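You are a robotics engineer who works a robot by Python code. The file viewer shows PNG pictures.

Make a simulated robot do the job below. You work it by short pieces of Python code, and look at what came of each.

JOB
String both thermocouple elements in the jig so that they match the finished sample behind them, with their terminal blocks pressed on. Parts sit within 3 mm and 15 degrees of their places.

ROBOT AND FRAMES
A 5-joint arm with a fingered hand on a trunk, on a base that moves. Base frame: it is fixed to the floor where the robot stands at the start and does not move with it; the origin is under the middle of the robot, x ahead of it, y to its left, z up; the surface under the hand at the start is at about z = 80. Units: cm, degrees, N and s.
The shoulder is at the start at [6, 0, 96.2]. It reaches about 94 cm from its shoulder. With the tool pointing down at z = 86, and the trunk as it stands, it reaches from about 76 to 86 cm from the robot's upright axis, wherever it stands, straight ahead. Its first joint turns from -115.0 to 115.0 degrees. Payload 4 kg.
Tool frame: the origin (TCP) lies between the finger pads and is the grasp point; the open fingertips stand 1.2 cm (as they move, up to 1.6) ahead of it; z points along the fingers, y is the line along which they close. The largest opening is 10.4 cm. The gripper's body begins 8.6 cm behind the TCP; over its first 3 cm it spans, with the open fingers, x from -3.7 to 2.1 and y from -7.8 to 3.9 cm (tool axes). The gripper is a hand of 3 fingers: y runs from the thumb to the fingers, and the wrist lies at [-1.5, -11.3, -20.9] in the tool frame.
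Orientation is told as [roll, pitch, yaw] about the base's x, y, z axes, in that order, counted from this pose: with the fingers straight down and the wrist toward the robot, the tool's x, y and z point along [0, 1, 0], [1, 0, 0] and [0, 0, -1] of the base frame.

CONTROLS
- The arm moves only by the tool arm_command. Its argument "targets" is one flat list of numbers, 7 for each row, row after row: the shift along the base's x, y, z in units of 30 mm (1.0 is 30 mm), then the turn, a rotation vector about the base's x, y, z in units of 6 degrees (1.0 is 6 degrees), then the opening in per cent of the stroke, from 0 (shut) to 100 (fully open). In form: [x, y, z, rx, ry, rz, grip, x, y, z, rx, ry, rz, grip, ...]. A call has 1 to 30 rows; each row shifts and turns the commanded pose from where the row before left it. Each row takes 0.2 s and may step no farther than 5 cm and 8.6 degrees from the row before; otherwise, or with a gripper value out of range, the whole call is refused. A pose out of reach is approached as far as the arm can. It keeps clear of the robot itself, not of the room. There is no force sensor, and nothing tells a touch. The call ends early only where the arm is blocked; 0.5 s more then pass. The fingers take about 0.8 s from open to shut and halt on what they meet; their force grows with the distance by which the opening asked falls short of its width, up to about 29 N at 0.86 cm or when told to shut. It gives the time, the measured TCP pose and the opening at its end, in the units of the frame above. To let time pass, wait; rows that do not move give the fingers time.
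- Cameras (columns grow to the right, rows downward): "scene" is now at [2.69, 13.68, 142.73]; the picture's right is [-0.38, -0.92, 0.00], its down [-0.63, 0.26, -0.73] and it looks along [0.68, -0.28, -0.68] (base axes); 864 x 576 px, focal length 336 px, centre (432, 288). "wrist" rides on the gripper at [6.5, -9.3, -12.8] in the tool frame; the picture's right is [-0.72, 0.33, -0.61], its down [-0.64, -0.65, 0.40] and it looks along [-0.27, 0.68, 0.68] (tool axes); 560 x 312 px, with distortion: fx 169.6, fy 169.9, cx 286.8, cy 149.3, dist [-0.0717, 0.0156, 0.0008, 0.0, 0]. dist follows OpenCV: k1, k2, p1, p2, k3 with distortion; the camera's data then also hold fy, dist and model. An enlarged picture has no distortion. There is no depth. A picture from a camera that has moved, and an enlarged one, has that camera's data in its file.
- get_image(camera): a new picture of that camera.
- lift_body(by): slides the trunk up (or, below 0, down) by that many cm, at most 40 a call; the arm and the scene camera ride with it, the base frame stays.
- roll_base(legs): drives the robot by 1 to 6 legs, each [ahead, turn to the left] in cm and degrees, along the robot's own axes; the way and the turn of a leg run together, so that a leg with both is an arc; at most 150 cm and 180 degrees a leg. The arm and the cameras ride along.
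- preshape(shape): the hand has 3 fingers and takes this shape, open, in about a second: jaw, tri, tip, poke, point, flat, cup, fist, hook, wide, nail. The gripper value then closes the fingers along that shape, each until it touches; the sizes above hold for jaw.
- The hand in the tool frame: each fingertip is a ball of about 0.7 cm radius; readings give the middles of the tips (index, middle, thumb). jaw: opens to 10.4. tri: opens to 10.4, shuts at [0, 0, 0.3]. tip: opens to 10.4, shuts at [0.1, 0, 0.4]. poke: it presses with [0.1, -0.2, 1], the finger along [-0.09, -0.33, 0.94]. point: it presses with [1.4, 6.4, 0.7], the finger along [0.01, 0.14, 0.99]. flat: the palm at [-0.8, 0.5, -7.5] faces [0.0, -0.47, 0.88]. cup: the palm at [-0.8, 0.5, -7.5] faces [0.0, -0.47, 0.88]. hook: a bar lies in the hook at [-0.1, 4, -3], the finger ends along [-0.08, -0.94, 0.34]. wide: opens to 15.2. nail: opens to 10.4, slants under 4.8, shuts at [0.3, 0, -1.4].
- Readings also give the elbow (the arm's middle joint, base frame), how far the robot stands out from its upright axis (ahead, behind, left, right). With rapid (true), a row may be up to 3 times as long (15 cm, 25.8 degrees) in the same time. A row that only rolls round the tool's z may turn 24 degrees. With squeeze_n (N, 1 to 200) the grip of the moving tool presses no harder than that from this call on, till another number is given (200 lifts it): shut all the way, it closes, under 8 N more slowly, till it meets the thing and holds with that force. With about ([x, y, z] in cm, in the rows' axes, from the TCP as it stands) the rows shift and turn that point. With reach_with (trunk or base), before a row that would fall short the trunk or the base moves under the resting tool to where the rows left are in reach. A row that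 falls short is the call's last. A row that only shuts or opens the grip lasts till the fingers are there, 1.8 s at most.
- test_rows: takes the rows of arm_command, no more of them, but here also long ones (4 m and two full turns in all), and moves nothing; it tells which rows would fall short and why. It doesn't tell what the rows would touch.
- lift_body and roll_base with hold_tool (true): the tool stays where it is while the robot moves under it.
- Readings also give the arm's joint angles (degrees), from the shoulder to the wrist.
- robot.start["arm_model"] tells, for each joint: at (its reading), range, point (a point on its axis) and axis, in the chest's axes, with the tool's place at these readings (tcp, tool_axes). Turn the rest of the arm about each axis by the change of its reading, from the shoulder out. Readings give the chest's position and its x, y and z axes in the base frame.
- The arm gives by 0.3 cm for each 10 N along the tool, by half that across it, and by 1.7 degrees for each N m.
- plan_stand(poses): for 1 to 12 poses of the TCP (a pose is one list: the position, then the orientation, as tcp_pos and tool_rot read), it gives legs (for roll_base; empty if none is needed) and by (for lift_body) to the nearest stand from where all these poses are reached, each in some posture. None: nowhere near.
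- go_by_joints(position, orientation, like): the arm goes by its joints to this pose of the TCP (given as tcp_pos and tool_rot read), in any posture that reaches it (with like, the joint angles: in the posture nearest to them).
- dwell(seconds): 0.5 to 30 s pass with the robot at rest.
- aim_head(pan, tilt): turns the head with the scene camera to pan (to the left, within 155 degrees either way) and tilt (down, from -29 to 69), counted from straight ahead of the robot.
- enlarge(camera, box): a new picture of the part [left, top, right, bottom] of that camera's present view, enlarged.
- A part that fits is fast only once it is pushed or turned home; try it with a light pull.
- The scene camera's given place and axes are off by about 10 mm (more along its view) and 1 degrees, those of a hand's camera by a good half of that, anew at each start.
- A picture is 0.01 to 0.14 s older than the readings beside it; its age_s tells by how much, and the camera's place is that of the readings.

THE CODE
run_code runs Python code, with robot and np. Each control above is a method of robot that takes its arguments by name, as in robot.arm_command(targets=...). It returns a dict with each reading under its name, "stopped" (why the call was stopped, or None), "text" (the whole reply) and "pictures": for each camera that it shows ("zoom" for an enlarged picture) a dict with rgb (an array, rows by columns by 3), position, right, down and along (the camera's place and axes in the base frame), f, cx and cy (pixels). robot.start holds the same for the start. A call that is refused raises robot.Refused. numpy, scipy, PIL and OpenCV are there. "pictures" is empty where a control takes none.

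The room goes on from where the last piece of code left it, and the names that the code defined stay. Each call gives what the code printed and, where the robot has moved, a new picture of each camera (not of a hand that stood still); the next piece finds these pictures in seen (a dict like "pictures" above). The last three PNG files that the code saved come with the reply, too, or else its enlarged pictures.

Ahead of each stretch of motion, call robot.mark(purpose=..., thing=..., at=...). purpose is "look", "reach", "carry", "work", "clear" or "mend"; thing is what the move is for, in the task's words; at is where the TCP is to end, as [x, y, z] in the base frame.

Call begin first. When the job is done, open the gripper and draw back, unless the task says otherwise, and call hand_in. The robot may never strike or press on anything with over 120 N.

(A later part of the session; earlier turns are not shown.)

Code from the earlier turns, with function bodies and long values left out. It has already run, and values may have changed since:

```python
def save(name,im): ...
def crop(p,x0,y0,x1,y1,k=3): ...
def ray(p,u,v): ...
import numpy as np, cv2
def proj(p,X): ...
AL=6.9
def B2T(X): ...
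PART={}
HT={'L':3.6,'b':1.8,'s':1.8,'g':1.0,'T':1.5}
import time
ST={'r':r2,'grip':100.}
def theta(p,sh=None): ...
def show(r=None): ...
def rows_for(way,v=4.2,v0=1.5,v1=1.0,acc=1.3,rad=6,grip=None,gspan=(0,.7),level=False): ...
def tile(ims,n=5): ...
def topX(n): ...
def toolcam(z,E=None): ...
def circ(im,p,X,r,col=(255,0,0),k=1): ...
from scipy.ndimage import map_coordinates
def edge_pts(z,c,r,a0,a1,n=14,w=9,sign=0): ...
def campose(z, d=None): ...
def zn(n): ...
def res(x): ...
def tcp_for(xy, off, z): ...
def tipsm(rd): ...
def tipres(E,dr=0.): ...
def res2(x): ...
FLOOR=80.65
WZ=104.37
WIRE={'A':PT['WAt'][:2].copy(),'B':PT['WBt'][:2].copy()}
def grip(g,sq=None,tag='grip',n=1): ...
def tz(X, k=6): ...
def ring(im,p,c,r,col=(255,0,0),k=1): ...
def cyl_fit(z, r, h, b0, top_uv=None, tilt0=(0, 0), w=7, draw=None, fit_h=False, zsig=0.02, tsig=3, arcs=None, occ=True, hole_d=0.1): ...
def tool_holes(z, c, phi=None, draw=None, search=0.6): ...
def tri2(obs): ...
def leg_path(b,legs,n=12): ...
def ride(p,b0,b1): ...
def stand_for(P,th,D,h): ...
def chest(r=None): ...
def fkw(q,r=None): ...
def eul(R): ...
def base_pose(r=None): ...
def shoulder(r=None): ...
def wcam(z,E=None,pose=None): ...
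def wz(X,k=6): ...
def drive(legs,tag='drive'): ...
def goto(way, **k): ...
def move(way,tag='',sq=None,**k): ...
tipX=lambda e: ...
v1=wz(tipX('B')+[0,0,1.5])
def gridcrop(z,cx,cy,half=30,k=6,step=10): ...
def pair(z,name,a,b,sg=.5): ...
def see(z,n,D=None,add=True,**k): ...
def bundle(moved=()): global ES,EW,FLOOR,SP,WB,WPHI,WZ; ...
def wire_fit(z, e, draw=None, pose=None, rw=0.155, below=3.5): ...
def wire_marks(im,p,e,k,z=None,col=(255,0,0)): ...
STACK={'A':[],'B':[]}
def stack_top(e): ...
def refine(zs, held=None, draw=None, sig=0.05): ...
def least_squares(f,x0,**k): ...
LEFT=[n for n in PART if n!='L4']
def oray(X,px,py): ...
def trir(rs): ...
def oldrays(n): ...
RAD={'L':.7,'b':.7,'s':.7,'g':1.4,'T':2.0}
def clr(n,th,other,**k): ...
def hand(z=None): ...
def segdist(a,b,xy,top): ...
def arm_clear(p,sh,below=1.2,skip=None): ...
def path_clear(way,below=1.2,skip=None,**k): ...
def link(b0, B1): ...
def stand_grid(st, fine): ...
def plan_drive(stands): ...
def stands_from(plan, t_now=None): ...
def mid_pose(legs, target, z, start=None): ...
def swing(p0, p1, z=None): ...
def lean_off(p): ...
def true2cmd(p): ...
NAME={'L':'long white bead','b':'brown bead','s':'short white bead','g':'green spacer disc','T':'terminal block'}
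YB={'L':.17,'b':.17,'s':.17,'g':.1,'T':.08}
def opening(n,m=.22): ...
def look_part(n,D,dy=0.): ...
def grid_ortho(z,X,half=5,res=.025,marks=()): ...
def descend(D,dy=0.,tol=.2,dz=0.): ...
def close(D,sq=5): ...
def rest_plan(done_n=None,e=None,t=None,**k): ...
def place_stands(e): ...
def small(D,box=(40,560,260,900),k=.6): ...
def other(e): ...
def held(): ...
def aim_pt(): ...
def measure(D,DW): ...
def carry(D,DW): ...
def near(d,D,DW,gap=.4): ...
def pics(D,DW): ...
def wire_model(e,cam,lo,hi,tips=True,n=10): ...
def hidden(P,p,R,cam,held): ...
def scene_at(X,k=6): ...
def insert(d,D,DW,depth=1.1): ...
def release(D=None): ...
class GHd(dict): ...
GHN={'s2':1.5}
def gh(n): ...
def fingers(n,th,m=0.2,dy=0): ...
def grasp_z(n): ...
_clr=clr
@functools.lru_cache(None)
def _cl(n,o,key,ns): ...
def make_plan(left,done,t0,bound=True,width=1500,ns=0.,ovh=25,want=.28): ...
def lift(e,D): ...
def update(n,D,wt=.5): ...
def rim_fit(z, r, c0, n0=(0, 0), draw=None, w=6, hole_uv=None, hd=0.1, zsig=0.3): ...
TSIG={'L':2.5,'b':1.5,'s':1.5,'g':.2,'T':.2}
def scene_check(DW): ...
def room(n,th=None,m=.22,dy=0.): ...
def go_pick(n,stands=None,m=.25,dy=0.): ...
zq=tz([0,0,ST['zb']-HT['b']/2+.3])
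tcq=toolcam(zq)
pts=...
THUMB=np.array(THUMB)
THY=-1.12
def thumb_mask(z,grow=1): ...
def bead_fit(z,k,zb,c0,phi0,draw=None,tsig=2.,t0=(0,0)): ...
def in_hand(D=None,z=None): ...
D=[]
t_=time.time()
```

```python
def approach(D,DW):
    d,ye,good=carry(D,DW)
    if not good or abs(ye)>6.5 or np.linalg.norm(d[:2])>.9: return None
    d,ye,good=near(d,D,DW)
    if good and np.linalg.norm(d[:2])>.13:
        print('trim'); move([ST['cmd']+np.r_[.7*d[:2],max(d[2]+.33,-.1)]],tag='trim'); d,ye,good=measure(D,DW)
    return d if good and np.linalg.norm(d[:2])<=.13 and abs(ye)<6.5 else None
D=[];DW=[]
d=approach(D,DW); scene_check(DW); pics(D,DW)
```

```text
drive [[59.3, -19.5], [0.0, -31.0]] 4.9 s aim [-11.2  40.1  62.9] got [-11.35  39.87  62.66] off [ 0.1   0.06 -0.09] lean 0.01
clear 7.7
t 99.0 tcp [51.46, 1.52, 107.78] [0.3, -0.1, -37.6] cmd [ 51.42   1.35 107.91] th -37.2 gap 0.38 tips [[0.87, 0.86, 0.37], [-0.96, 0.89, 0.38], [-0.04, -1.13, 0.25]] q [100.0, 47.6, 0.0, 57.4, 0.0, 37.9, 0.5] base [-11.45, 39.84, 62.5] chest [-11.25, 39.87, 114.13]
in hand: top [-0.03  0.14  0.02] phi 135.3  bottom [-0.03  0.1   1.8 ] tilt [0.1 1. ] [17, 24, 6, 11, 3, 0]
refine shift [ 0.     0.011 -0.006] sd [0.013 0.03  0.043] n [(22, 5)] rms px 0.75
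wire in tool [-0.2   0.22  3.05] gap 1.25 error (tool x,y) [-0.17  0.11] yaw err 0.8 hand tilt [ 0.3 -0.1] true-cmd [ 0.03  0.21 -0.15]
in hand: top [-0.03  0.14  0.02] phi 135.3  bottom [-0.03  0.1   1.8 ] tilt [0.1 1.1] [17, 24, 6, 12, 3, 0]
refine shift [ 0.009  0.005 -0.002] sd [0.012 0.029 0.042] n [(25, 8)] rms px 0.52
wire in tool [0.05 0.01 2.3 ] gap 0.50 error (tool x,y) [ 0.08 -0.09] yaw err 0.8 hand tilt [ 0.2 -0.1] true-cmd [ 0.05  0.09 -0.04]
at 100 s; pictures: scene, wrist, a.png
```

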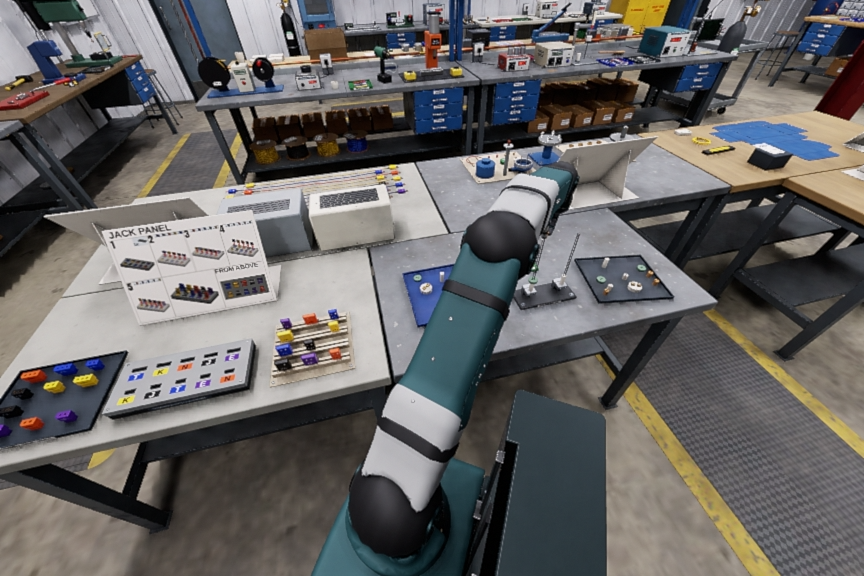

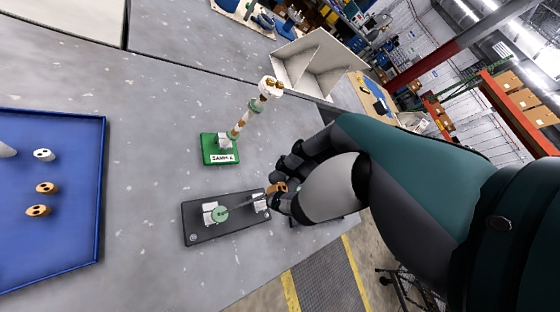

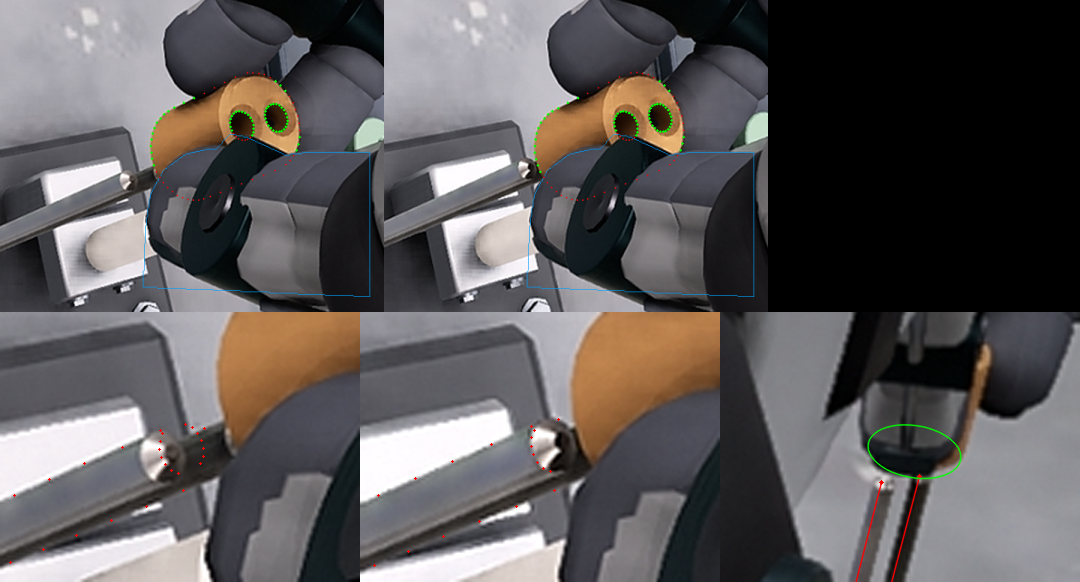

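```python
def refine(zs,held=None,draw=None,sig=.07):
    p0,R=hand(zs[0][0]); items=[]; pr=ST.get('prev')
    if pr is not None and pr[2]==ST['n'] and np.linalg.norm(ST['cmd']-pr[1])<3 and pr[3]!=ST['r']['clock']: p0=.5*p0+.5*(pr[0]+ST['cmd']-pr[1]); sig=.055
    for z,e in zs:
        cam=wcam(z,pose=(p0,R)); free=WZ-.1-stack_top(e); cp=cam['position']; hz=np.linalg.norm(cp[:2]-WIRE[e])
        P,T,N,I=wire_model(e,cp,.15,min(4.5,max(.3,free-.2))); uv=proj(cam,P)
        ok=~hidden(P,p0,R,cp,held)&(uv>8).all(1)&(uv<[552,304]).all(1)
        if ok.sum()<4: continue
        P,T,N,I=P[ok],T[ok],N[ok],I[ok]; g=cv2.GaussianBlur(z['rgb'].astype(np.float32),(0,0),.7)
        GX=np.stack([cv2.Sobel(g[...,c],-1,1,0)/8 for c in range(3)],-1); GY=np.stack([cv2.Sobel(g[...,c],-1,0,1)/8 for c in range(3)],-1)
        uv=proj(cam,P); t=proj(cam,P+.01*T)-uv; n2=np.c_[t[:,1],-t[:,0]]; n2/=np.linalg.norm(n2,axis=1)[:,None]; n2*=np.sign(((proj(cam,P+.01*N)-uv)*n2).sum(1))[:,None]
        nearside=(I[:,1]==1)&((N[:,:2]@(cp[:2]-WIRE[e]))>0)
        items.append((z,cam,P,T,N,I,g,GX,GY,n2,nearside))
    if not items: print('refine: nothing seen'); ST['prev']=(p0,ST['cmd'].copy(),ST['n'],ST['r']['clock']); return p0,R
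    def score(d):
        tot=0
        for z,cam,P,T,N,I,g,GX,GY,n2,ns in items:
            q=np.clip(np.round(proj(cam,P-d)-.5).astype(int),0,[559,311]); gv=GX[q[:,1],q[:,0]]*n2[:,:1]+GY[q[:,1],q[:,0]]*n2[:,1:]
            m=np.sqrt(np.minimum(np.linalg.norm(gv,axis=1),36)); m=np.where(ns,m*np.where(gv.mean(1)<0,2.5,0),m); tot+=m.sum()
        return tot-4*(d@d)/sig**2/2
    gr=np.arange(-.24,.241,.015); d=max((np.array([a,b,0]) for a in gr for b in gr),key=score)
    for ww in (2.6,2.):
        M=[]
        for z,cam,P,T,N,I,g,GX,GY,n2,ns in items:
            uv=proj(cam,P-d); ss=np.arange(-ww,ww+.01,.1); Q=uv[:,None]+ss[None,:,None]*n2[:,None]
            pr_=np.stack([map_coordinates(g[...,c],[Q[...,1]-.5,Q[...,0]-.5],order=3,mode='nearest') for c in range(3)],-1)
            Gd=np.linalg.norm(np.gradient(pr_,axis=1),axis=2)*10; i=Gd.argmax(1); ok=(Gd.max(1)>5)&(i>0)&(i<len(ss)-1)
            M.append((cam,P[ok],Q[np.arange(len(P)),i][ok],n2[ok],I[ok,1]))
        so=least_squares(lambda d:np.concatenate([((proj(cam,P-d)-E)*n2).sum(1)/2.1 for cam,P,E,n2,I in M]+[d/[sig,sig,sig*.8]]),d); d=so.x
    sd=np.sqrt(np.diag(np.linalg.inv(so.jac.T@so.jac)))
    if draw is not None:
        for z,cam,P,T,N,I,*_ in items:
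            uv=proj(cam,P-d); c=uv[I[:,1]==1].mean(0) if I[:,1].any() else uv.mean(0); x0,y0=int(np.clip(c[0]-60,0,440)),int(np.clip(c[1]-45,0,222)); im=crop(z,x0,y0,x0+120,y0+90,3).copy()
            for q in (uv-[x0,y0])*3: cv2.circle(im,(int(q[0]),int(q[1])),1,(255,0,0),-1)
            draw.append(im)
    print('refine shift',d.round(2),'sd',sd.round(2),'n',[(len(m[1]),int(m[4].sum())) for m in M],'rms px %.2f'%(2.1*np.sqrt(np.mean(so.fun[:-3]**2))))
    ST['prev']=(p0+d,ST['cmd'].copy(),ST['n'],ST['r']['clock']); return p0+d,R
D=[];DW=[]; d,ye,good=measure(D,DW)
if insert(d,D,DW,depth=1.0): DW.append(release()[20:290,100:460])
pics(D[1:],DW)
PLAN=rest_plan(t=B2T(shoulder())[1])
for p_ in PLAN[:5]: print('  ',*p_)
```

```text
in hand: top [-0.03  0.14  0.02] phi 135.3  bottom [-0.03  0.1   1.8 ] tilt [0.1 1.1] [17, 24, 6, 12, 3, 0]
refine shift [ 0.01  0.01 -0.  ] sd [0.01 0.03 0.05] n [(25, 8)] rms px 0.55
wire in tool [0.05 0.01 2.3 ] gap 0.50 error (tool x,y) [ 0.08 -0.09] yaw err 0.8 hand tilt [ 0.2 -0.1] true-cmd [ 0.05  0.09 -0.04]
in hand: top [-0.    0.16  0.02] phi 129.0  bottom [-0.01  0.09  1.8 ] tilt [0.3 2.3] [10, 24, 5, 11, 3, 0]
refine shift [-0.02 -0.01 -0.  ] sd [0.02 0.05 0.04] n [(11, 0)] rms px 0.60
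wire in tool [0.03 0.07 0.8 ] gap -1.00 error (tool x,y) [ 0.04 -0.04] yaw err -5.5 hand tilt [ 0.3 -0.1] true-cmd [ 0.05  0.06 -0.04]
depth 1.00 slip 0.03
stacks {'A': ['L1', 'g2', 'b1'], 'B': ['L4']}
   s2 A 77.0 -49.9 34.8 -39.7 0.16
   b2 A 60.0 -37.2 -29.1 24.1 0.29
   g4 B -20.0 -15.5 21.7 -38.3 0.3
   L2 A 57.0 -30.2 -56.3 44.4 1.02
   b4 B -57.0 6.3 26.5 -41.5 0.42
at 102 s; pictures: scene, wrist, a.png
```

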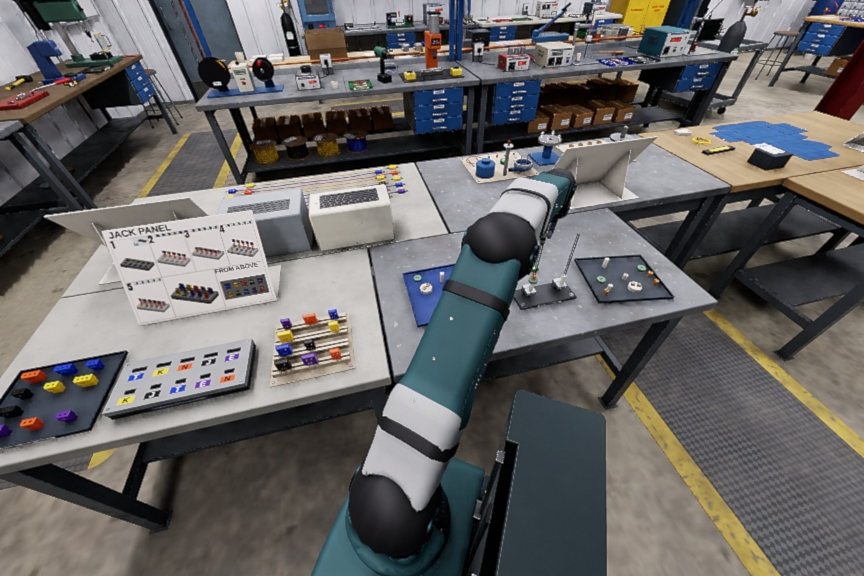

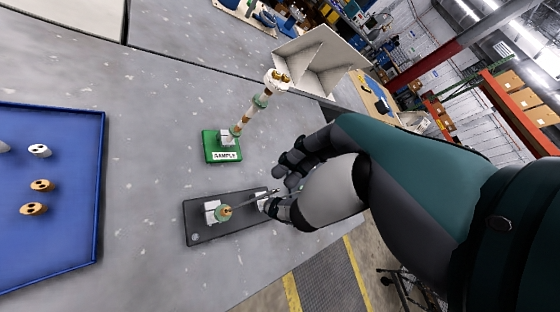

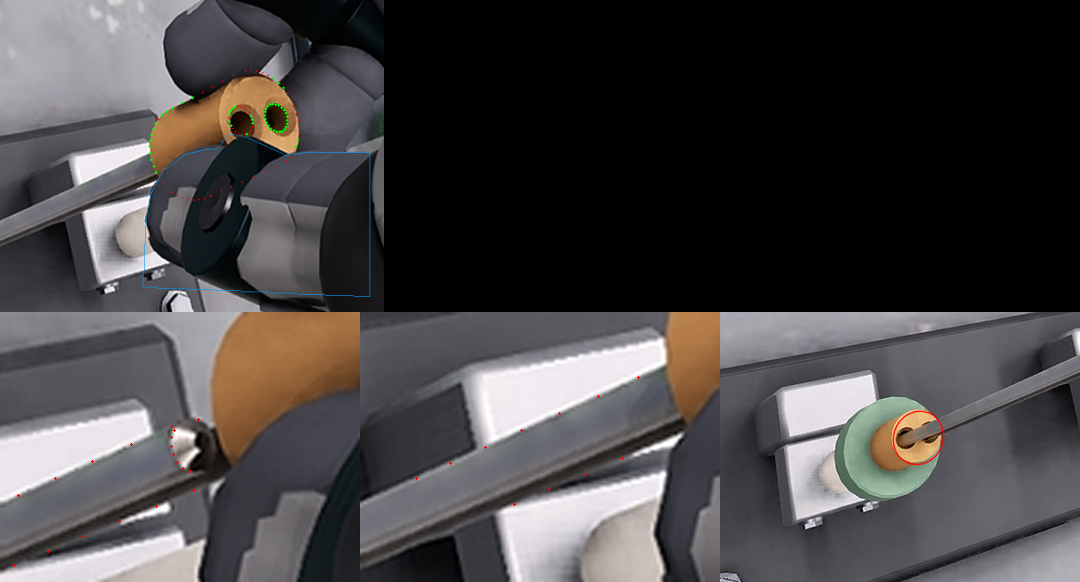

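```python
print(B2T(shoulder()),theta(PART['s2']['p'])-AL)
for g_ in (1.45,1.55):
    GHN['s2']=g_; print(g_,[(t,round(float(_clr('s2',t+AL,'rim',m=.2,dy=.08)),2)) for t in (-50,-45,-40,-35,-28,-20,-10,0)])
GHN['s2']=1.5
for w_ in (.28,.15,.05):
    b_=make_plan(LEFT,{e:len(STACK[e]) for e in 'AB'},B2T(shoulder())[1],True,width=3000,ns=1.,want=w_); print(w_,round(b_[0]),[(p[0],int(p[2]),int(p[4]),p[6]) for p in b_[5]])
```

```text
[-3.11 45.9 ] -27.190513674036836
1.45 [(-50, 0.17), (-45, 0.09), (-40, 0.02), (-35, -0.04), (-28, -0.1), (-20, -0.15), (-10, -0.17), (0, -0.18)]
1.55 [(-50, 0.24), (-45, 0.16), (-40, 0.09), (-35, 0.04), (-28, -0.02), (-20, -0.05), (-10, -0.07), (0, -0.08)]
0.28 1843 [('s2', 77, 34, np.float64(0.16)), ('b2', 60, -29, np.float64(0.29)), ('g4', -20, 21, np.float64(0.3)), ('L2', 57, -56, np.float64(1.02)), ('b4', -57, 26, np.float64(0.42)), ('g1', 27, -48, np.float64(0.21)), ('s3', -48, 5, np.float64(0.43)), ('s1', 5, 41, np.float64(4.37)), ('b3', 62, -60, np.float64(2.69)), ('b6', -61, -33, np.float64(1.17)), ('L3', -33, -35, np.float64(2.37)), ('g3', -36, 19, np.float64(1.07)), ('T', 20, 24, np.float64(4.15)), ('s4', 24, -63, np.float64(3.34)), ('b5', -35, -44, np.float64(0.34)), ('T2', -35, -36, np.float64(1.28))]
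0.15 1754 [('s2', 75, 33, np.float64(0.15)), ('b2', 53, -34, np.float64(0.15)), ('g4', -23, 17, np.float64(0.16)), ('L2', 57, -56, np.float64(1.02)), ('b4', -57, 26, np.float64(0.42)), ('g1', 27, -48, np.float64(0.21)), ('s3', -48, 5, np.float64(0.43)), ('s1', 5, 41, np.float64(4.37)), ('b3', 62, -60, np.float64(2.69)), ('b6', -61, -33, np.float64(1.17)), ('L3', -33, -35, np.float64(2.37)), ('g3', -36, 19, np.float64(1.07)), ('T', 20, 24, np.float64(4.15)), ('s4', 24, -63, np.float64(3.34)), ('b5', -35, -44, np.float64(0.34)), ('T2', -35, -36, np.float64(1.28))]
0.05 1732 [('s2', 64, 25, np.float64(0.05)), ('b2', 49, -37, np.float64(0.06)), ('g4', -25, 14, np.float64(0.08)), ('L2', 57, -56, np.float64(1.02)), ('b4', -57, 26, np.float64(0.42)), ('g1', 27, -48, np.float64(0.21)), ('s3', -48, 5, np.float64(0.43)), ('s1', 5, 41, np.float64(4.37)), ('b3', 62, -60, np.float64(2.69)), ('b6', -61, -33, np.float64(1.17)), ('L3', -33, -35, np.float64(2.37)), ('g3', -36, 19, np.float64(1.07)), ('T', 20, 24, np.float64(4.15)), ('s4', 24, -63, np.float64(3.34)), ('b5', -35, -44, np.float64(0.34)), ('T2', -35, -36, np.float64(1.28))]
at 102 s; pictures: none, as the robot has not moved
```

```python
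def need_level():
    q=ST['r']['joint angles']; return chest()[1][2,2]>.99999 and (abs(q[6])>.35 or abs(q[1]+q[3]+q[5]-143)>.45)
def go_pick(n,stands=None,m=.25,dy=0.):
    ST['n']=n; ST['dy']=dy; g=opening(n,m); thing=NAME[n[0]]; zs=FLOOR+HT[n[0]]+3.9+(1 if n[0]=='T' else 0); c=ST['cmd'].copy(); up=np.r_[c[:2],110.]; pre=[up]; at=[*map(float,PART[n]['p']),float(grasp_z(n))]
    if stands:
        legs=plan_drive(stands); _,mp,T,f=mid_pose(legs,PART[n]['p'],110.,up)
        way=[up] if np.linalg.norm((mp-up)[:2])<4 else [up]+swing(up,mp)+[mp]
        robot.mark(purpose='clear',thing='draw the hand up from the wires',at=[float(a) for a in way[-1]])
        move(way,grip=g if len(way)>1 else None,gspan=(.5,1),rad=4,v0=1.2,acc=1.,tag='off')
        robot.mark(purpose='reach',thing=thing,at=at); drive(legs); pre=[]
    else: robot.mark(purpose='reach',thing=thing,at=at)
    tg=true2cmd(tcp_for(PART[n]['p'],(-.04,YB[n[0]]-dy),zs)); p0=pre[-1] if pre else ST['cmd']
    for zv in (zs+6,zs+10,zs+14,zs+18,p0[2],p0[2]+2):
        via=np.r_[tg[:2],zv]; way=pre+swing(p0,via)+[via,tg]; rows,Q=rows_for(way,rad=9,acc=1.); sh=shoulder()
        cl=min(arm_clear(q,sh,skip=ST['e'] if pre and np.linalg.norm((q-c)[:2])<.3 else None) for q in np.vstack([Q,(Q[1:]+Q[:-1])/2]))
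        if cl>1.8: break
    print('via z',round(zv,1),'clear',round(cl,1)); assert cl>.8
    move(way,grip=g,gspan=(.35,.8),rad=9,v1=.8,acc=1.,tag='over '+n,level=need_level()); show(); print('room',room(n,m=m,dy=dy))
def next_pick(plan,m=.22,dy=0.,force=False):
    n,e,ts,thp=plan[0][:4]; t=B2T(shoulder())[1]; Dn=np.linalg.norm(PART[n]['p']-shoulder()[:2]); dth=theta(PART[n]['p'])-AL-thp; q1=base_pose()[2]-theta(PART[n]['p'])
    here=abs(dth)<2.5 and Dn<77.5 and abs(q1)<103 and not force; print(n,'->',e,'same stand' if here else 'drive','dth %.1f D %.1f q1 %.0f'%(dth,Dn,q1))
    go_pick(n,None if here else stands_from(plan,None),m,dy); ST['to']=e
PLAN=rest_plan(t=B2T(shoulder())[1],want=.15)
next_pick(PLAN,m=.2,dy=.08)
D=[]; look_part('s2',D); zs1=wz(np.r_[PART['s2']['p']+[-.5,0],81.5],6); D.append(grid_ortho(zs1,np.r_[PART['s2']['p'],81.4],3,.025,[(PART['s2']['p'],.7)]))
save('a.png',tile(D,5))
```

```text
s2 -> A drive dth 21.7 D 60.5 q1 83
drive [[26.8, 35.9], [0.0, -39.8]] 4.1 s aim [-7.1 65.9 58.9] got [-6.82 65.56 58.44] off [-0.09  0.25  0.04] lean 0.02
via z 92.2 clear 18.0
t 110.0 tcp [48.64, 25.85, 86.15] [0.1, -0.1, -42.1] cmd [48.6  25.68 86.2 ] th -41.9 gap 1.5 tips [[0.91, 1.41, 0.4], [-0.97, 1.55, 0.29], [0.01, -1.59, 0.27]] q [100.4, 56.0, 0.0, 79.9, 0.0, 7.0, 0.2] base [-6.57, 65.66, 58.4] chest [-7.0, 65.53, 114.14]
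room {'rim': 0.19}
s2 [48.734 25.63 ] d [0.07 0.01] phi 86.8 (86.7) sp 0.642 sc 1.08 
part in tool [-0.11  0.24  3.98] hand [48.62 25.87 86.18] [  0.1  -0.1 -42.1]
at 110 s; pictures: scene, wrist, a.png
```

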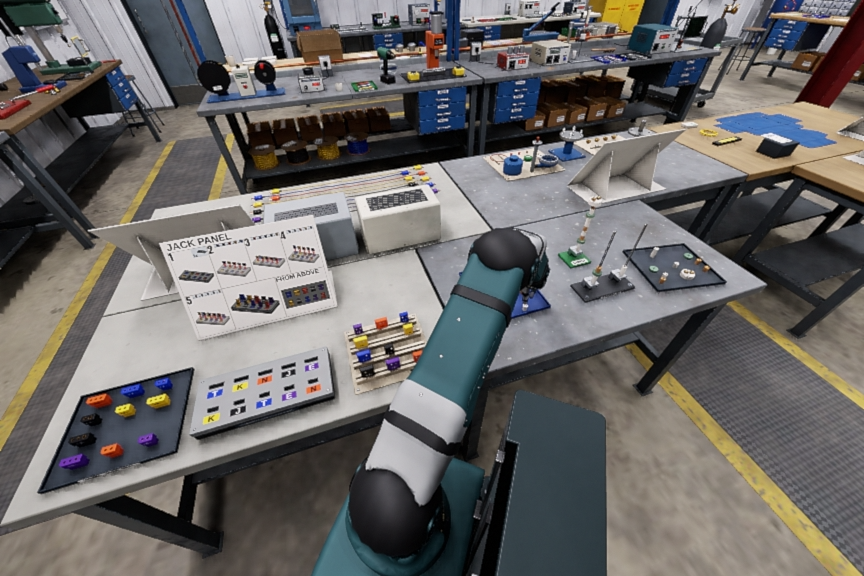

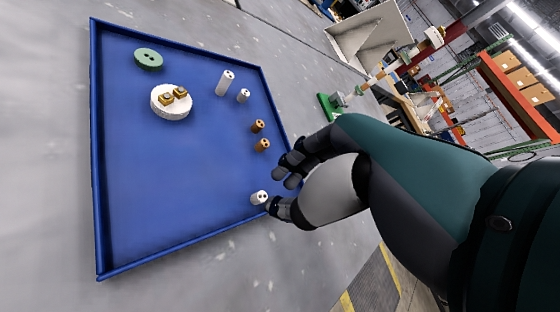

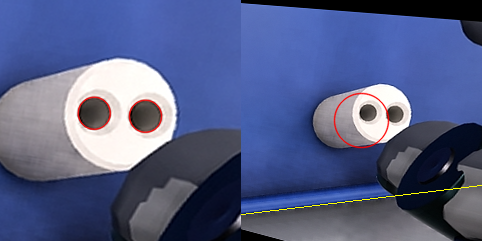

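```python
def descend(D,tol=.2,dz=0.):
    n=ST['n']; k=n[0]; z,h,p,R=ST['seen']; assert h['good']
    want=np.array([-.04,YB[k]-ST['dy']]); t=R.T@(h['c']-p); d=R@np.r_[t[:2]-want,0]; d[2]=0; c=ST['cmd'].copy(); zoff=.5*(p[2]-c[2]); zg=grasp_z(n)+dz-zoff
    ST['phit']=(h['phi']-eul(R)[2])%180; ST['phi0']=ST['phit']
    move([c+d+[0,0,-1.6],np.r_[(c+d)[:2],zg]],v=2.0,v0=1.2,v1=.5,acc=.7,rad=1,tag='down '+n)
    z=tz([0,0,gh(n)+.4-HT[k]/2+.3]); ST['zb']=.5*hand(z)[0][2]+.5*(ST['cmd'][2]+zoff)-FLOOR; zz,good=in_hand(D,z); err=ST['top'][:2]-want; print('off centre',err.round(2),'zb %.2f'%ST['zb'],'phi before %.1f'%ST['phi0'])
    return good and np.abs(err).max()<tol
_rp=rest_plan
def rest_plan(done_n=None,e=None,t=None,want=.2): return _rp(done_n,e,t,want=want)
D=[]
if descend(D) and close(D): lift(ST['to'],D)
save('a.png',small(D))
```

```text
in hand: top [-0.02  0.05  0.29] phi 128.9  bottom [-0.03  0.05  2.07] tilt [0.3 0.1] [24, 24, 18, 15, 7, 0]
off centre [ 0.02 -0.04] zb 2.07 phi before 128.8
closed: gap 0.27 [[0.87, 0.82, 0.38], [-0.86, 1.02, 0.43], [0.03, -1.24, 0.41]]
in hand: top [-0.12  0.05  0.29] phi 131.6  bottom [-0.12  0.04  2.07] tilt [0.  0.4] [14, 19, 2, 13, 2, 0]
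via z 91.3 clear 16.7
t 115.4 tcp [52.1, 22.14, 110.43] [-0.1, -0.1, -42.2] cmd [ 52.15  22.15 110.47] th -42.3 gap 0.25 tips [[0.87, 0.82, 0.38], [-0.86, 1.02, 0.43], [0.03, -1.24, 0.41]] q [100.6, 46.2, 0.0, 55.8, 0.0, 41.0, 0.0] base [-6.57, 65.66, 58.4] chest [-6.85, 65.56, 114.22]
in hand: top [-0.08  0.03  0.29] phi 132.1  bottom [-0.12  0.06  2.06] tilt [ 1.5 -1. ] [13, 18, 3, 12, 3, 0]
at 115 s; pictures: scene, wrist, a.png
```

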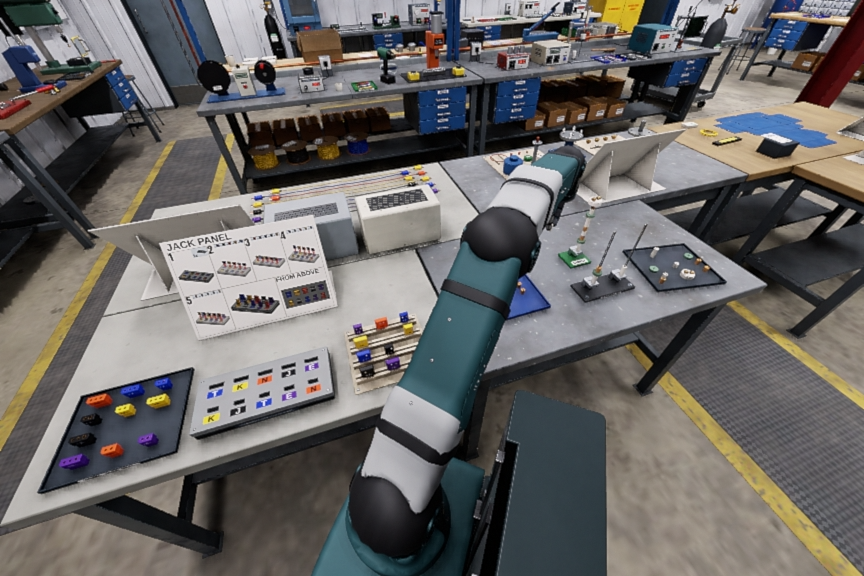

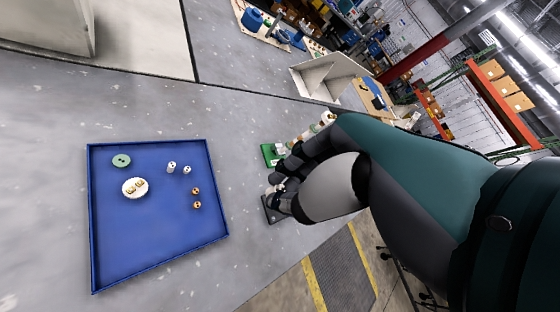

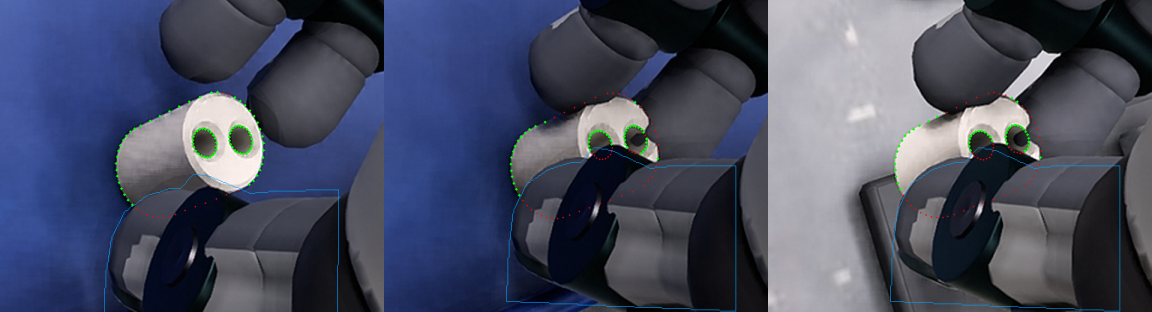

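```python
D=[];DW=[]
d=approach(D,DW); scene_check(DW); pics(D,DW)
```

```text
drive [[0.0, 24.8], [-28.0, -18.4]] 3.5 s aim [-14.4  38.8  64.9] got [-14.87  38.88  64.63] off [ 0.17 -0.16 -0.01] lean 0.02
clear 7.9
t 120.2 tcp [51.59, 1.26, 108.22] [0.2, 0.0, -35.1] cmd [ 51.55   1.42 108.18] th -35.1 gap 0.41 tips [[0.9, 0.71, 0.46], [-0.86, 1.02, 0.43], [0.04, -1.23, 0.44]] q [99.5, 54.7, 0.0, 43.9, 0.0, 44.4, 0.3] base [-14.96, 39.01, 64.5] chest [-14.77, 38.75, 114.22]
in hand: top [-0.13  0.02  0.29] phi 132.8  bottom [-0.13  0.01  2.07] tilt [-0.1  0.5] [13, 23, 3, 11, 2, 0]
refine shift [-0.02  0.09 -0.04] sd [0.01 0.03 0.05] n [(36, 16)] rms px 0.53
wire in tool [-0.15  0.04  3.46] gap 1.39 error (tool x,y) [-0.01  0.03] yaw err 0.8 hand tilt [0.1 0. ] true-cmd [ 0.01 -0.01 -0.01]
in hand: top [-0.11 -0.02  0.29] phi 131.0  bottom [-0.12 -0.01  2.07] tilt [ 0.5 -0.2] [12, 17, 2, 13, 3, 0]
refine shift [ 0.02  0.01 -0.  ] sd [0.02 0.05 0.04] n [(16, 0)] rms px 0.34
wire in tool [-0.19  0.01  2.44] gap 0.37 error (tool x,y) [-0.07  0.02] yaw err -1.0 hand tilt [0.2 0. ] true-cmd [ 0.05  0.04 -0.03]
at 122 s; pictures: scene, wrist, a.png
```

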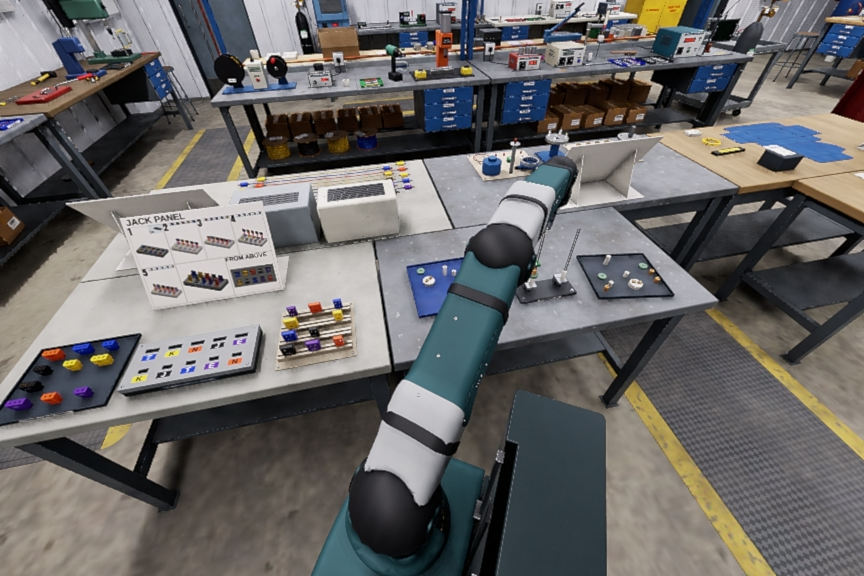

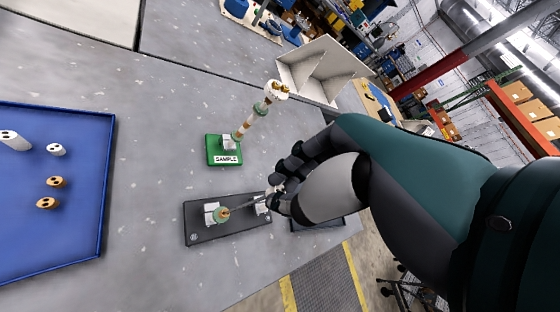

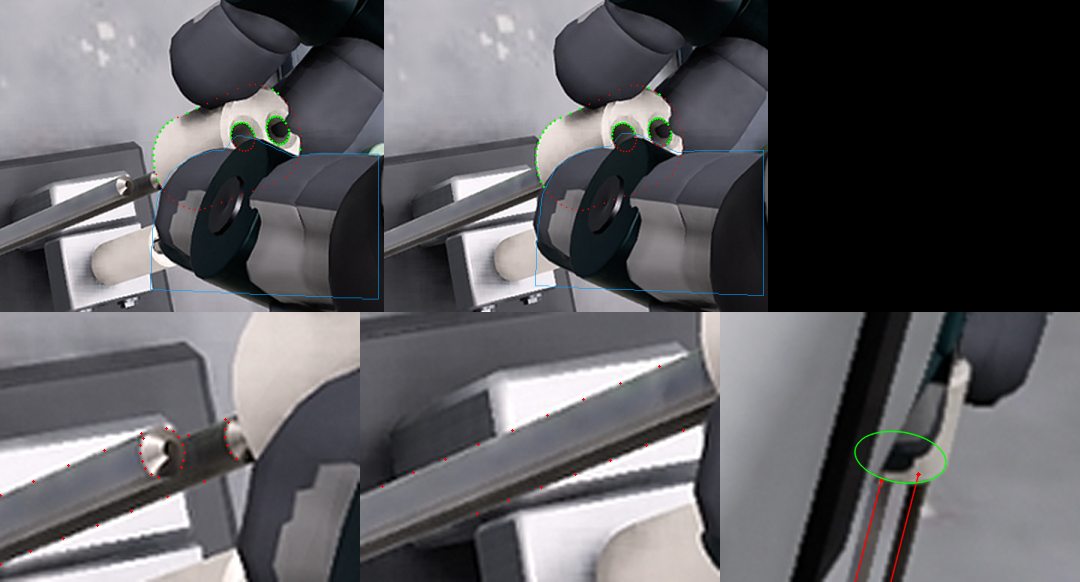

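```python
def finish_and_next(d,depth,**k):
    D=[];DW=[]
    if not insert(d,D,DW,depth=depth): pics(D,DW); print('NOT RELEASED'); return False
    im=release()[20:290,100:460]; DW=[im]
    if LEFT:
        pl=rest_plan(t=B2T(shoulder())[1]); ST['plan']=pl; print([(p[0],int(p[2]),round(p[3]),int(p[4]),round(p[5]),float(p[6])) for p in pl[:4]])
    pics(D,DW); return True
ok=finish_and_next(d,1.0)
if ok:
    print(room('b2',ST['plan'][0][3]+AL,m=.2))
    next_pick(ST['plan'],m=.2); D=[]; look_part(ST['n'],D); update('b3',D); save('b.png',tile(D,5))
```

```text
in hand: top [-0.11 -0.02  0.29] phi 130.7  bottom [-0.14 -0.01  2.07] tilt [ 0.8 -0.2] [12, 18, 4, 11, 3, 0]
refine shift [ 0.02  0.   -0.  ] sd [0.02 0.05 0.04] n [(10, 0)] rms px 0.20
wire in tool [-0.17 -0.02  1.05] gap -1.02 error (tool x,y) [-0.04 -0.  ] yaw err -1.3 hand tilt [ 0.2 -0. ] true-cmd [ 0.07  0.06 -0.05]
depth 1.02 slip 0.00
stacks {'A': ['L1', 'g2', 'b1', 's2'], 'B': ['L4']}
[('b2', 56, -35, -31, 27, 0.21), ('g4', -22, -13, 18, -36, 0.21), ('L2', 57, -30, -56, 44, 1.02), ('b4', -57, 6, 26, -42, 0.42)]
{'b3': 0.21}
b2 -> A drive dth 10.2 D 73.9 q1 82
drive [[13.1, -0.2]] 1.4 s aim [-9.2 50.7 64.4] got [-9.25 50.65 64.55] off [-0.02  0.03 -0.09] lean 0.06
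via z 92.2 clear 12.3
t 129.0 tcp [58.47, 23.79, 86.16] [0.2, 0.1, -27.6] cmd [58.57 23.77 86.2 ] th -27.5 gap 1.31 tips [[0.85, 1.48, 0.4], [-0.92, 1.49, 0.36], [0.01, -1.45, 0.23]] q [91.9, 62.0, 0.0, 67.6, 0.0, 13.5, 0.3] base [-9.16, 50.65, 64.4] chest [-9.19, 50.46, 114.22]
room {'b3': 0.21}
b2 [58.642 23.448] d [-0.02 -0.13] phi 36.2 (35.6) sp 0.676 sc 0.94 BAD
part in tool [-0.26  0.27  3.96] hand [58.53 23.79 86.15] [  0.2   0.1 -27.6]
b3 [55.602 23.382] d [-0.02 -0.12] phi 10.5 (10.4) sp 0.643 sc 1.62
at 129 s; pictures: scene, wrist, a.png, b.png
```

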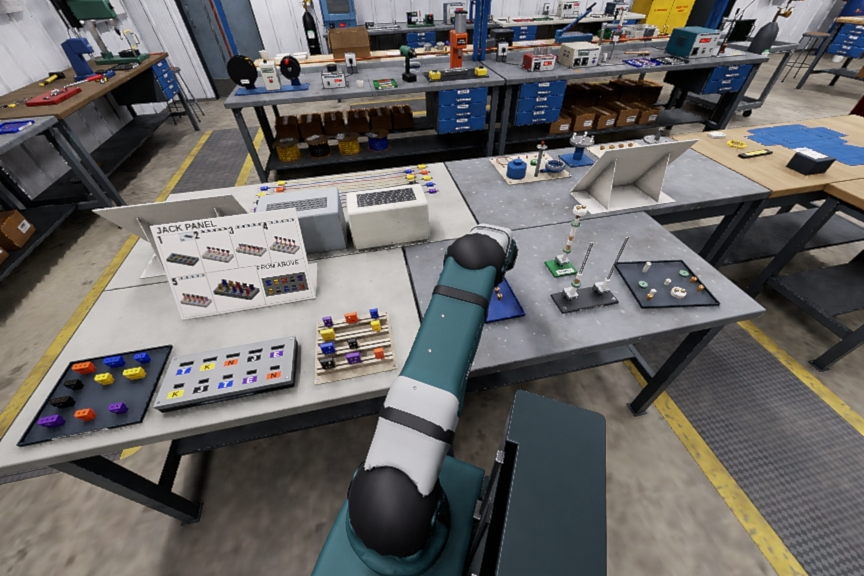

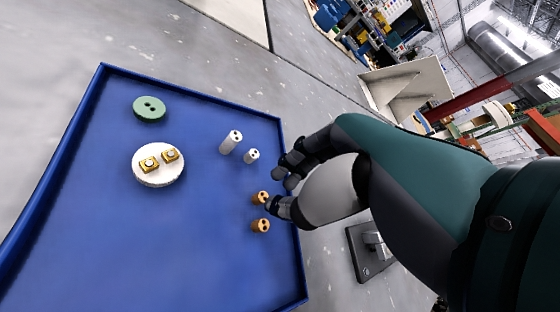

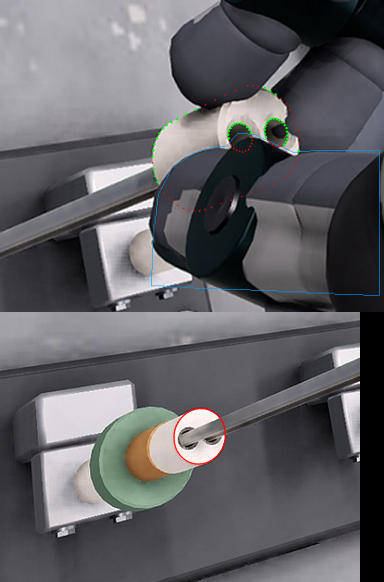

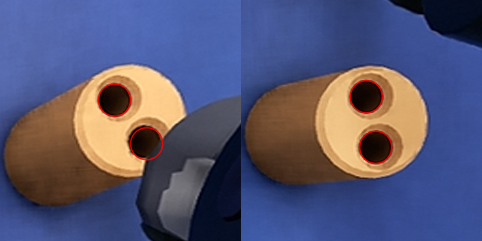

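```python
z,h,p,R=ST['seen']; h['good']=True; h['c']=np.array([58.645,23.46,h['c'][2]]); h['phi']=35.6
D=[]
if descend(D) and close(D): lift(ST['to'],D)
save('a.png',small(D))
```

```text
in hand: top [ 0.    0.19 -0.08] phi 63.7  bottom [0.01 0.19 1.7 ] tilt [-0.2  0.1] [24, 24, 20, 12, 7, 1]
off centre [0.04 0.02] zb 1.70 phi before 63.2
closed: gap 0.47 [[0.88, 1.07, 0.38], [-0.83, 1.02, 0.35], [-0.01, -1.04, 0.31]]
in hand: top [-0.02  0.23 -0.08] phi 67.8  bottom [-0.03  0.19  1.7 ] tilt [0.4 1.2] [24, 18, 8, 12, 2, 0]
via z 91.2 clear 17.7
t 133.6 tcp [58.64, 23.54, 110.09] [0.1, 0.1, -27.6] cmd [ 58.56  23.54 110.1 ] th -27.6 gap 0.45 tips [[0.87, 0.99, 0.42], [-0.83, 1.02, 0.35], [-0.01, -1.04, 0.31]] q [92.1, 43.8, 0.0, 60.3, 0.0, 39.0, 0.2] base [-9.16, 50.65, 64.4] chest [-9.2, 50.46, 114.22]
in hand: top [-0.01  0.21 -0.08] phi 68.1  bottom [-0.06  0.18  1.7 ] tilt [1.5 0.9] [24, 18, 9, 11, 3, 0]
at 134 s; pictures: scene, wrist, a.png
```

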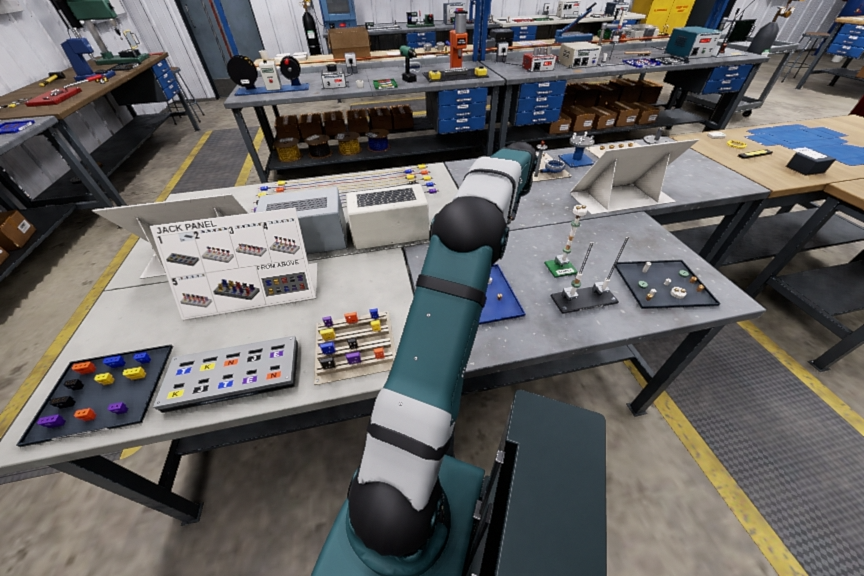

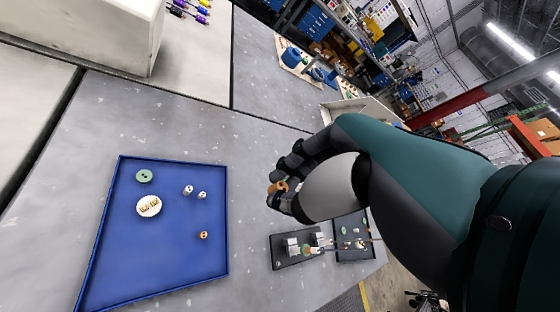

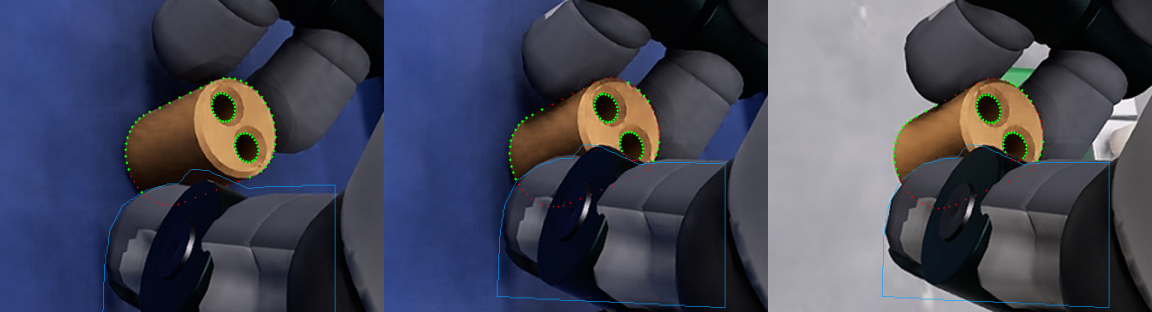

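```python
import io,contextlib
src_zs=4.4
def go_pick(n,stands=None,m=.25,dy=0.):
    ST['n']=n; ST['dy']=dy; g=opening(n,m); thing=NAME[n[0]]; zs=FLOOR+HT[n[0]]+4.5+(1 if n[0]=='T' else 0); c=ST['cmd'].copy(); up=np.r_[c[:2],max(110.,c[2]+4)]; pre=[up]; at=[*map(float,PART[n]['p']),float(grasp_z(n))]
    if stands:
        legs=plan_drive(stands); _,mp,T,f=mid_pose(legs,PART[n]['p'],up[2],up)
        way=[up] if np.linalg.norm((mp-up)[:2])<4 else [up]+swing(up,mp)+[mp]
        robot.mark(purpose='clear',thing='draw the hand up from the wires',at=[float(a) for a in way[-1]])
        move(way,grip=g if len(way)>1 else None,gspan=(.5,1),rad=4,v0=1.2,acc=1.,tag='off')
        robot.mark(purpose='reach',thing=thing,at=at); drive(legs); pre=[]
    else: robot.mark(purpose='reach',thing=thing,at=at)
    tg=true2cmd(tcp_for(PART[n]['p'],(-.04,YB[n[0]]-dy),zs)); p0=pre[-1] if pre else ST['cmd']
    for zv in (zs+6,zs+10,zs+14,zs+18,p0[2],p0[2]+2):
        via=np.r_[tg[:2],zv]; way=pre+swing(p0,via)+[via,tg]; rows,Q=rows_for(way,rad=9,acc=1.); sh=shoulder()
        cl=min(arm_clear(q,sh,skip=ST['e'] if pre and np.linalg.norm((q-c)[:2])<.3 else None) for q in np.vstack([Q,(Q[1:]+Q[:-1])/2]))
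        if cl>1.8: break
    print('via z',round(zv,1),'clear',round(cl,1)); assert cl>.8
    move(way,grip=g,gspan=(.35,.8),rad=9,v1=.8,acc=1.,tag='over '+n,level=need_level()); show(); print('room',room(n,m=m,dy=dy))
def show(r=None):
    r=r or ST['r']; print('t',r['clock'],'tcp',r['tcp_pos'],r['tool_rot'],'gap',r['finger_gap'],'q',[r['joint angles'][i] for i in(0,1,3,5,6)],'stand',B2T(shoulder()).round(1))
DEPTH={'L':1.1,'b':1.0,'s':1.0,'g':.8}
def place_next(go=True):
    D=[];DW=[]; d=approach(D,DW); e=ST['e']
    if d is None: pics(D,DW); print('HOLDING, NOT THREADED'); return False
    DW=DW[:1]; D=D[-1:]; D2=[]
    if not insert(d,D,D2,depth=DEPTH[ST['n'][0]]): pics(D,DW+D2); print('NOT RELEASED'); return False
    DW.append(release()[20:290,100:460]); pl=rest_plan(t=B2T(shoulder())[1]); ST['plan']=pl; print([(p[0],int(p[2]),round(p[3]),int(p[4]),round(p[5]),float(p[6])) for p in pl[:4]])
    top=[cv2.resize(D[-1][60:500,330:800],None,fx=.61,fy=.61,interpolation=cv2.INTER_AREA)]+DW; save('a.png',tile(top,4))
    if go and pl[0][0][0]!='T':
        n=pl[0][0]; next_pick(pl,m=float(np.clip(.2+pl[0][6]-.25,.2,.33))); D=[]; look_part(n,D); save('a.png',tile(top+D,4))
    return True
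place_next()
```

```text
drive [[-93.2, 53.3]] 4.8 s aim [ -7.3 -39.3 117.9] got [ -6.72 -38.91 118.29] off [-0.1   0.35 -0.14] lean 0.01
clear 7.9
t 139.6 tcp [51.18, 1.31, 107.66] [0.2, 0.1, 28.2] gap 0.47 q [89.8, 39.4, 72.0, 31.7, 0.4] stand [-13.5 -32.2]
in hand: top [-0.02  0.21 -0.08] phi 68.1  bottom [-0.01  0.18  1.7 ] tilt [-0.4  0.9] [24, 18, 9, 12, 2, 0]
refine shift [-0.1   0.06 -0.01] sd [0.01 0.01 0.02] n [(42, 6), (63, 23)] rms px 0.58
wire in tool [-0.35  0.33  2.91] gap 1.21 error (tool x,y) [-0.34  0.14] yaw err -0.5 hand tilt [0.2 0.2] true-cmd [-0.25  0.19 -0.19]
in hand: top [-0.02  0.22 -0.08] phi 67.5  bottom [-0.    0.18  1.7 ] tilt [-0.4  1.1] [24, 16, 9, 12, 2, 0]
refine shift [-0.03  0.04  0.01] sd [0.01 0.01 0.02] n [(32, 0), (63, 23)] rms px 0.52
wire in tool [-0.08  0.18  2.15] gap 0.45 error (tool x,y) [-0.07 -0.01] yaw err -1.2 hand tilt [0.2 0.1] true-cmd [-0.28  0.25 -0.13]
in hand: top [-0.02  0.22 -0.08] phi 67.5  bottom [-0.01  0.18  1.7 ] tilt [-0.3  1.1] [24, 17, 9, 11, 2, 0]
refine shift [-0.03  0.   -0.03] sd [0.01 0.01 0.02] n [(21, 0), (64, 24)] rms px 0.59
wire in tool [0.02 0.19 0.67] gap -1.03 error (tool x,y) [0.02 0.01] yaw err -1.2 hand tilt [0.1 0.2] true-cmd [-0.27  0.21 -0.16]
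depth 1.03 slip 0.00
stacks {'A': ['L1', 'g2', 'b1', 's2', 'b2'], 'B': ['L4']}
[('g4', -22, -13, 18, -36, 0.21), ('L2', 57, -30, -56, 44, 1.02), ('b4', -57, 6, 26, -42, 0.42), ('g1', 27, 0, -48, 39, 0.21)]
g4 -> B drive dth 11.7 D 65.9 q1 113
drive [[13.4, -24.8]] 1.7 s aim [-10.4 -26.1  93.5] got [-10.69 -25.87  93.72] off [ 0.15 -0.1  -0.17] lean 0.02
via z 92.0 clear 5.4
t 148.8 tcp [55.81, -26.17, 85.83] [0.0, 0.3, -6.6] gap 2.69 q [100.3, 54.1, 84.6, 4.5, 0.1] stand [-13.4 -18.4]
room {'s4': 0.22}
g4 [ 55.927 -26.146] d [-0.04  0.06] phi 119.5 (119.6) sp 0.638 sc 1.61 
part in tool [-0.03  0.06  4.47] hand [ 55.89 -26.11  85.84] [ 0.   0.3 -6.6]
at 149 s; pictures: scene, wrist, a.png
```

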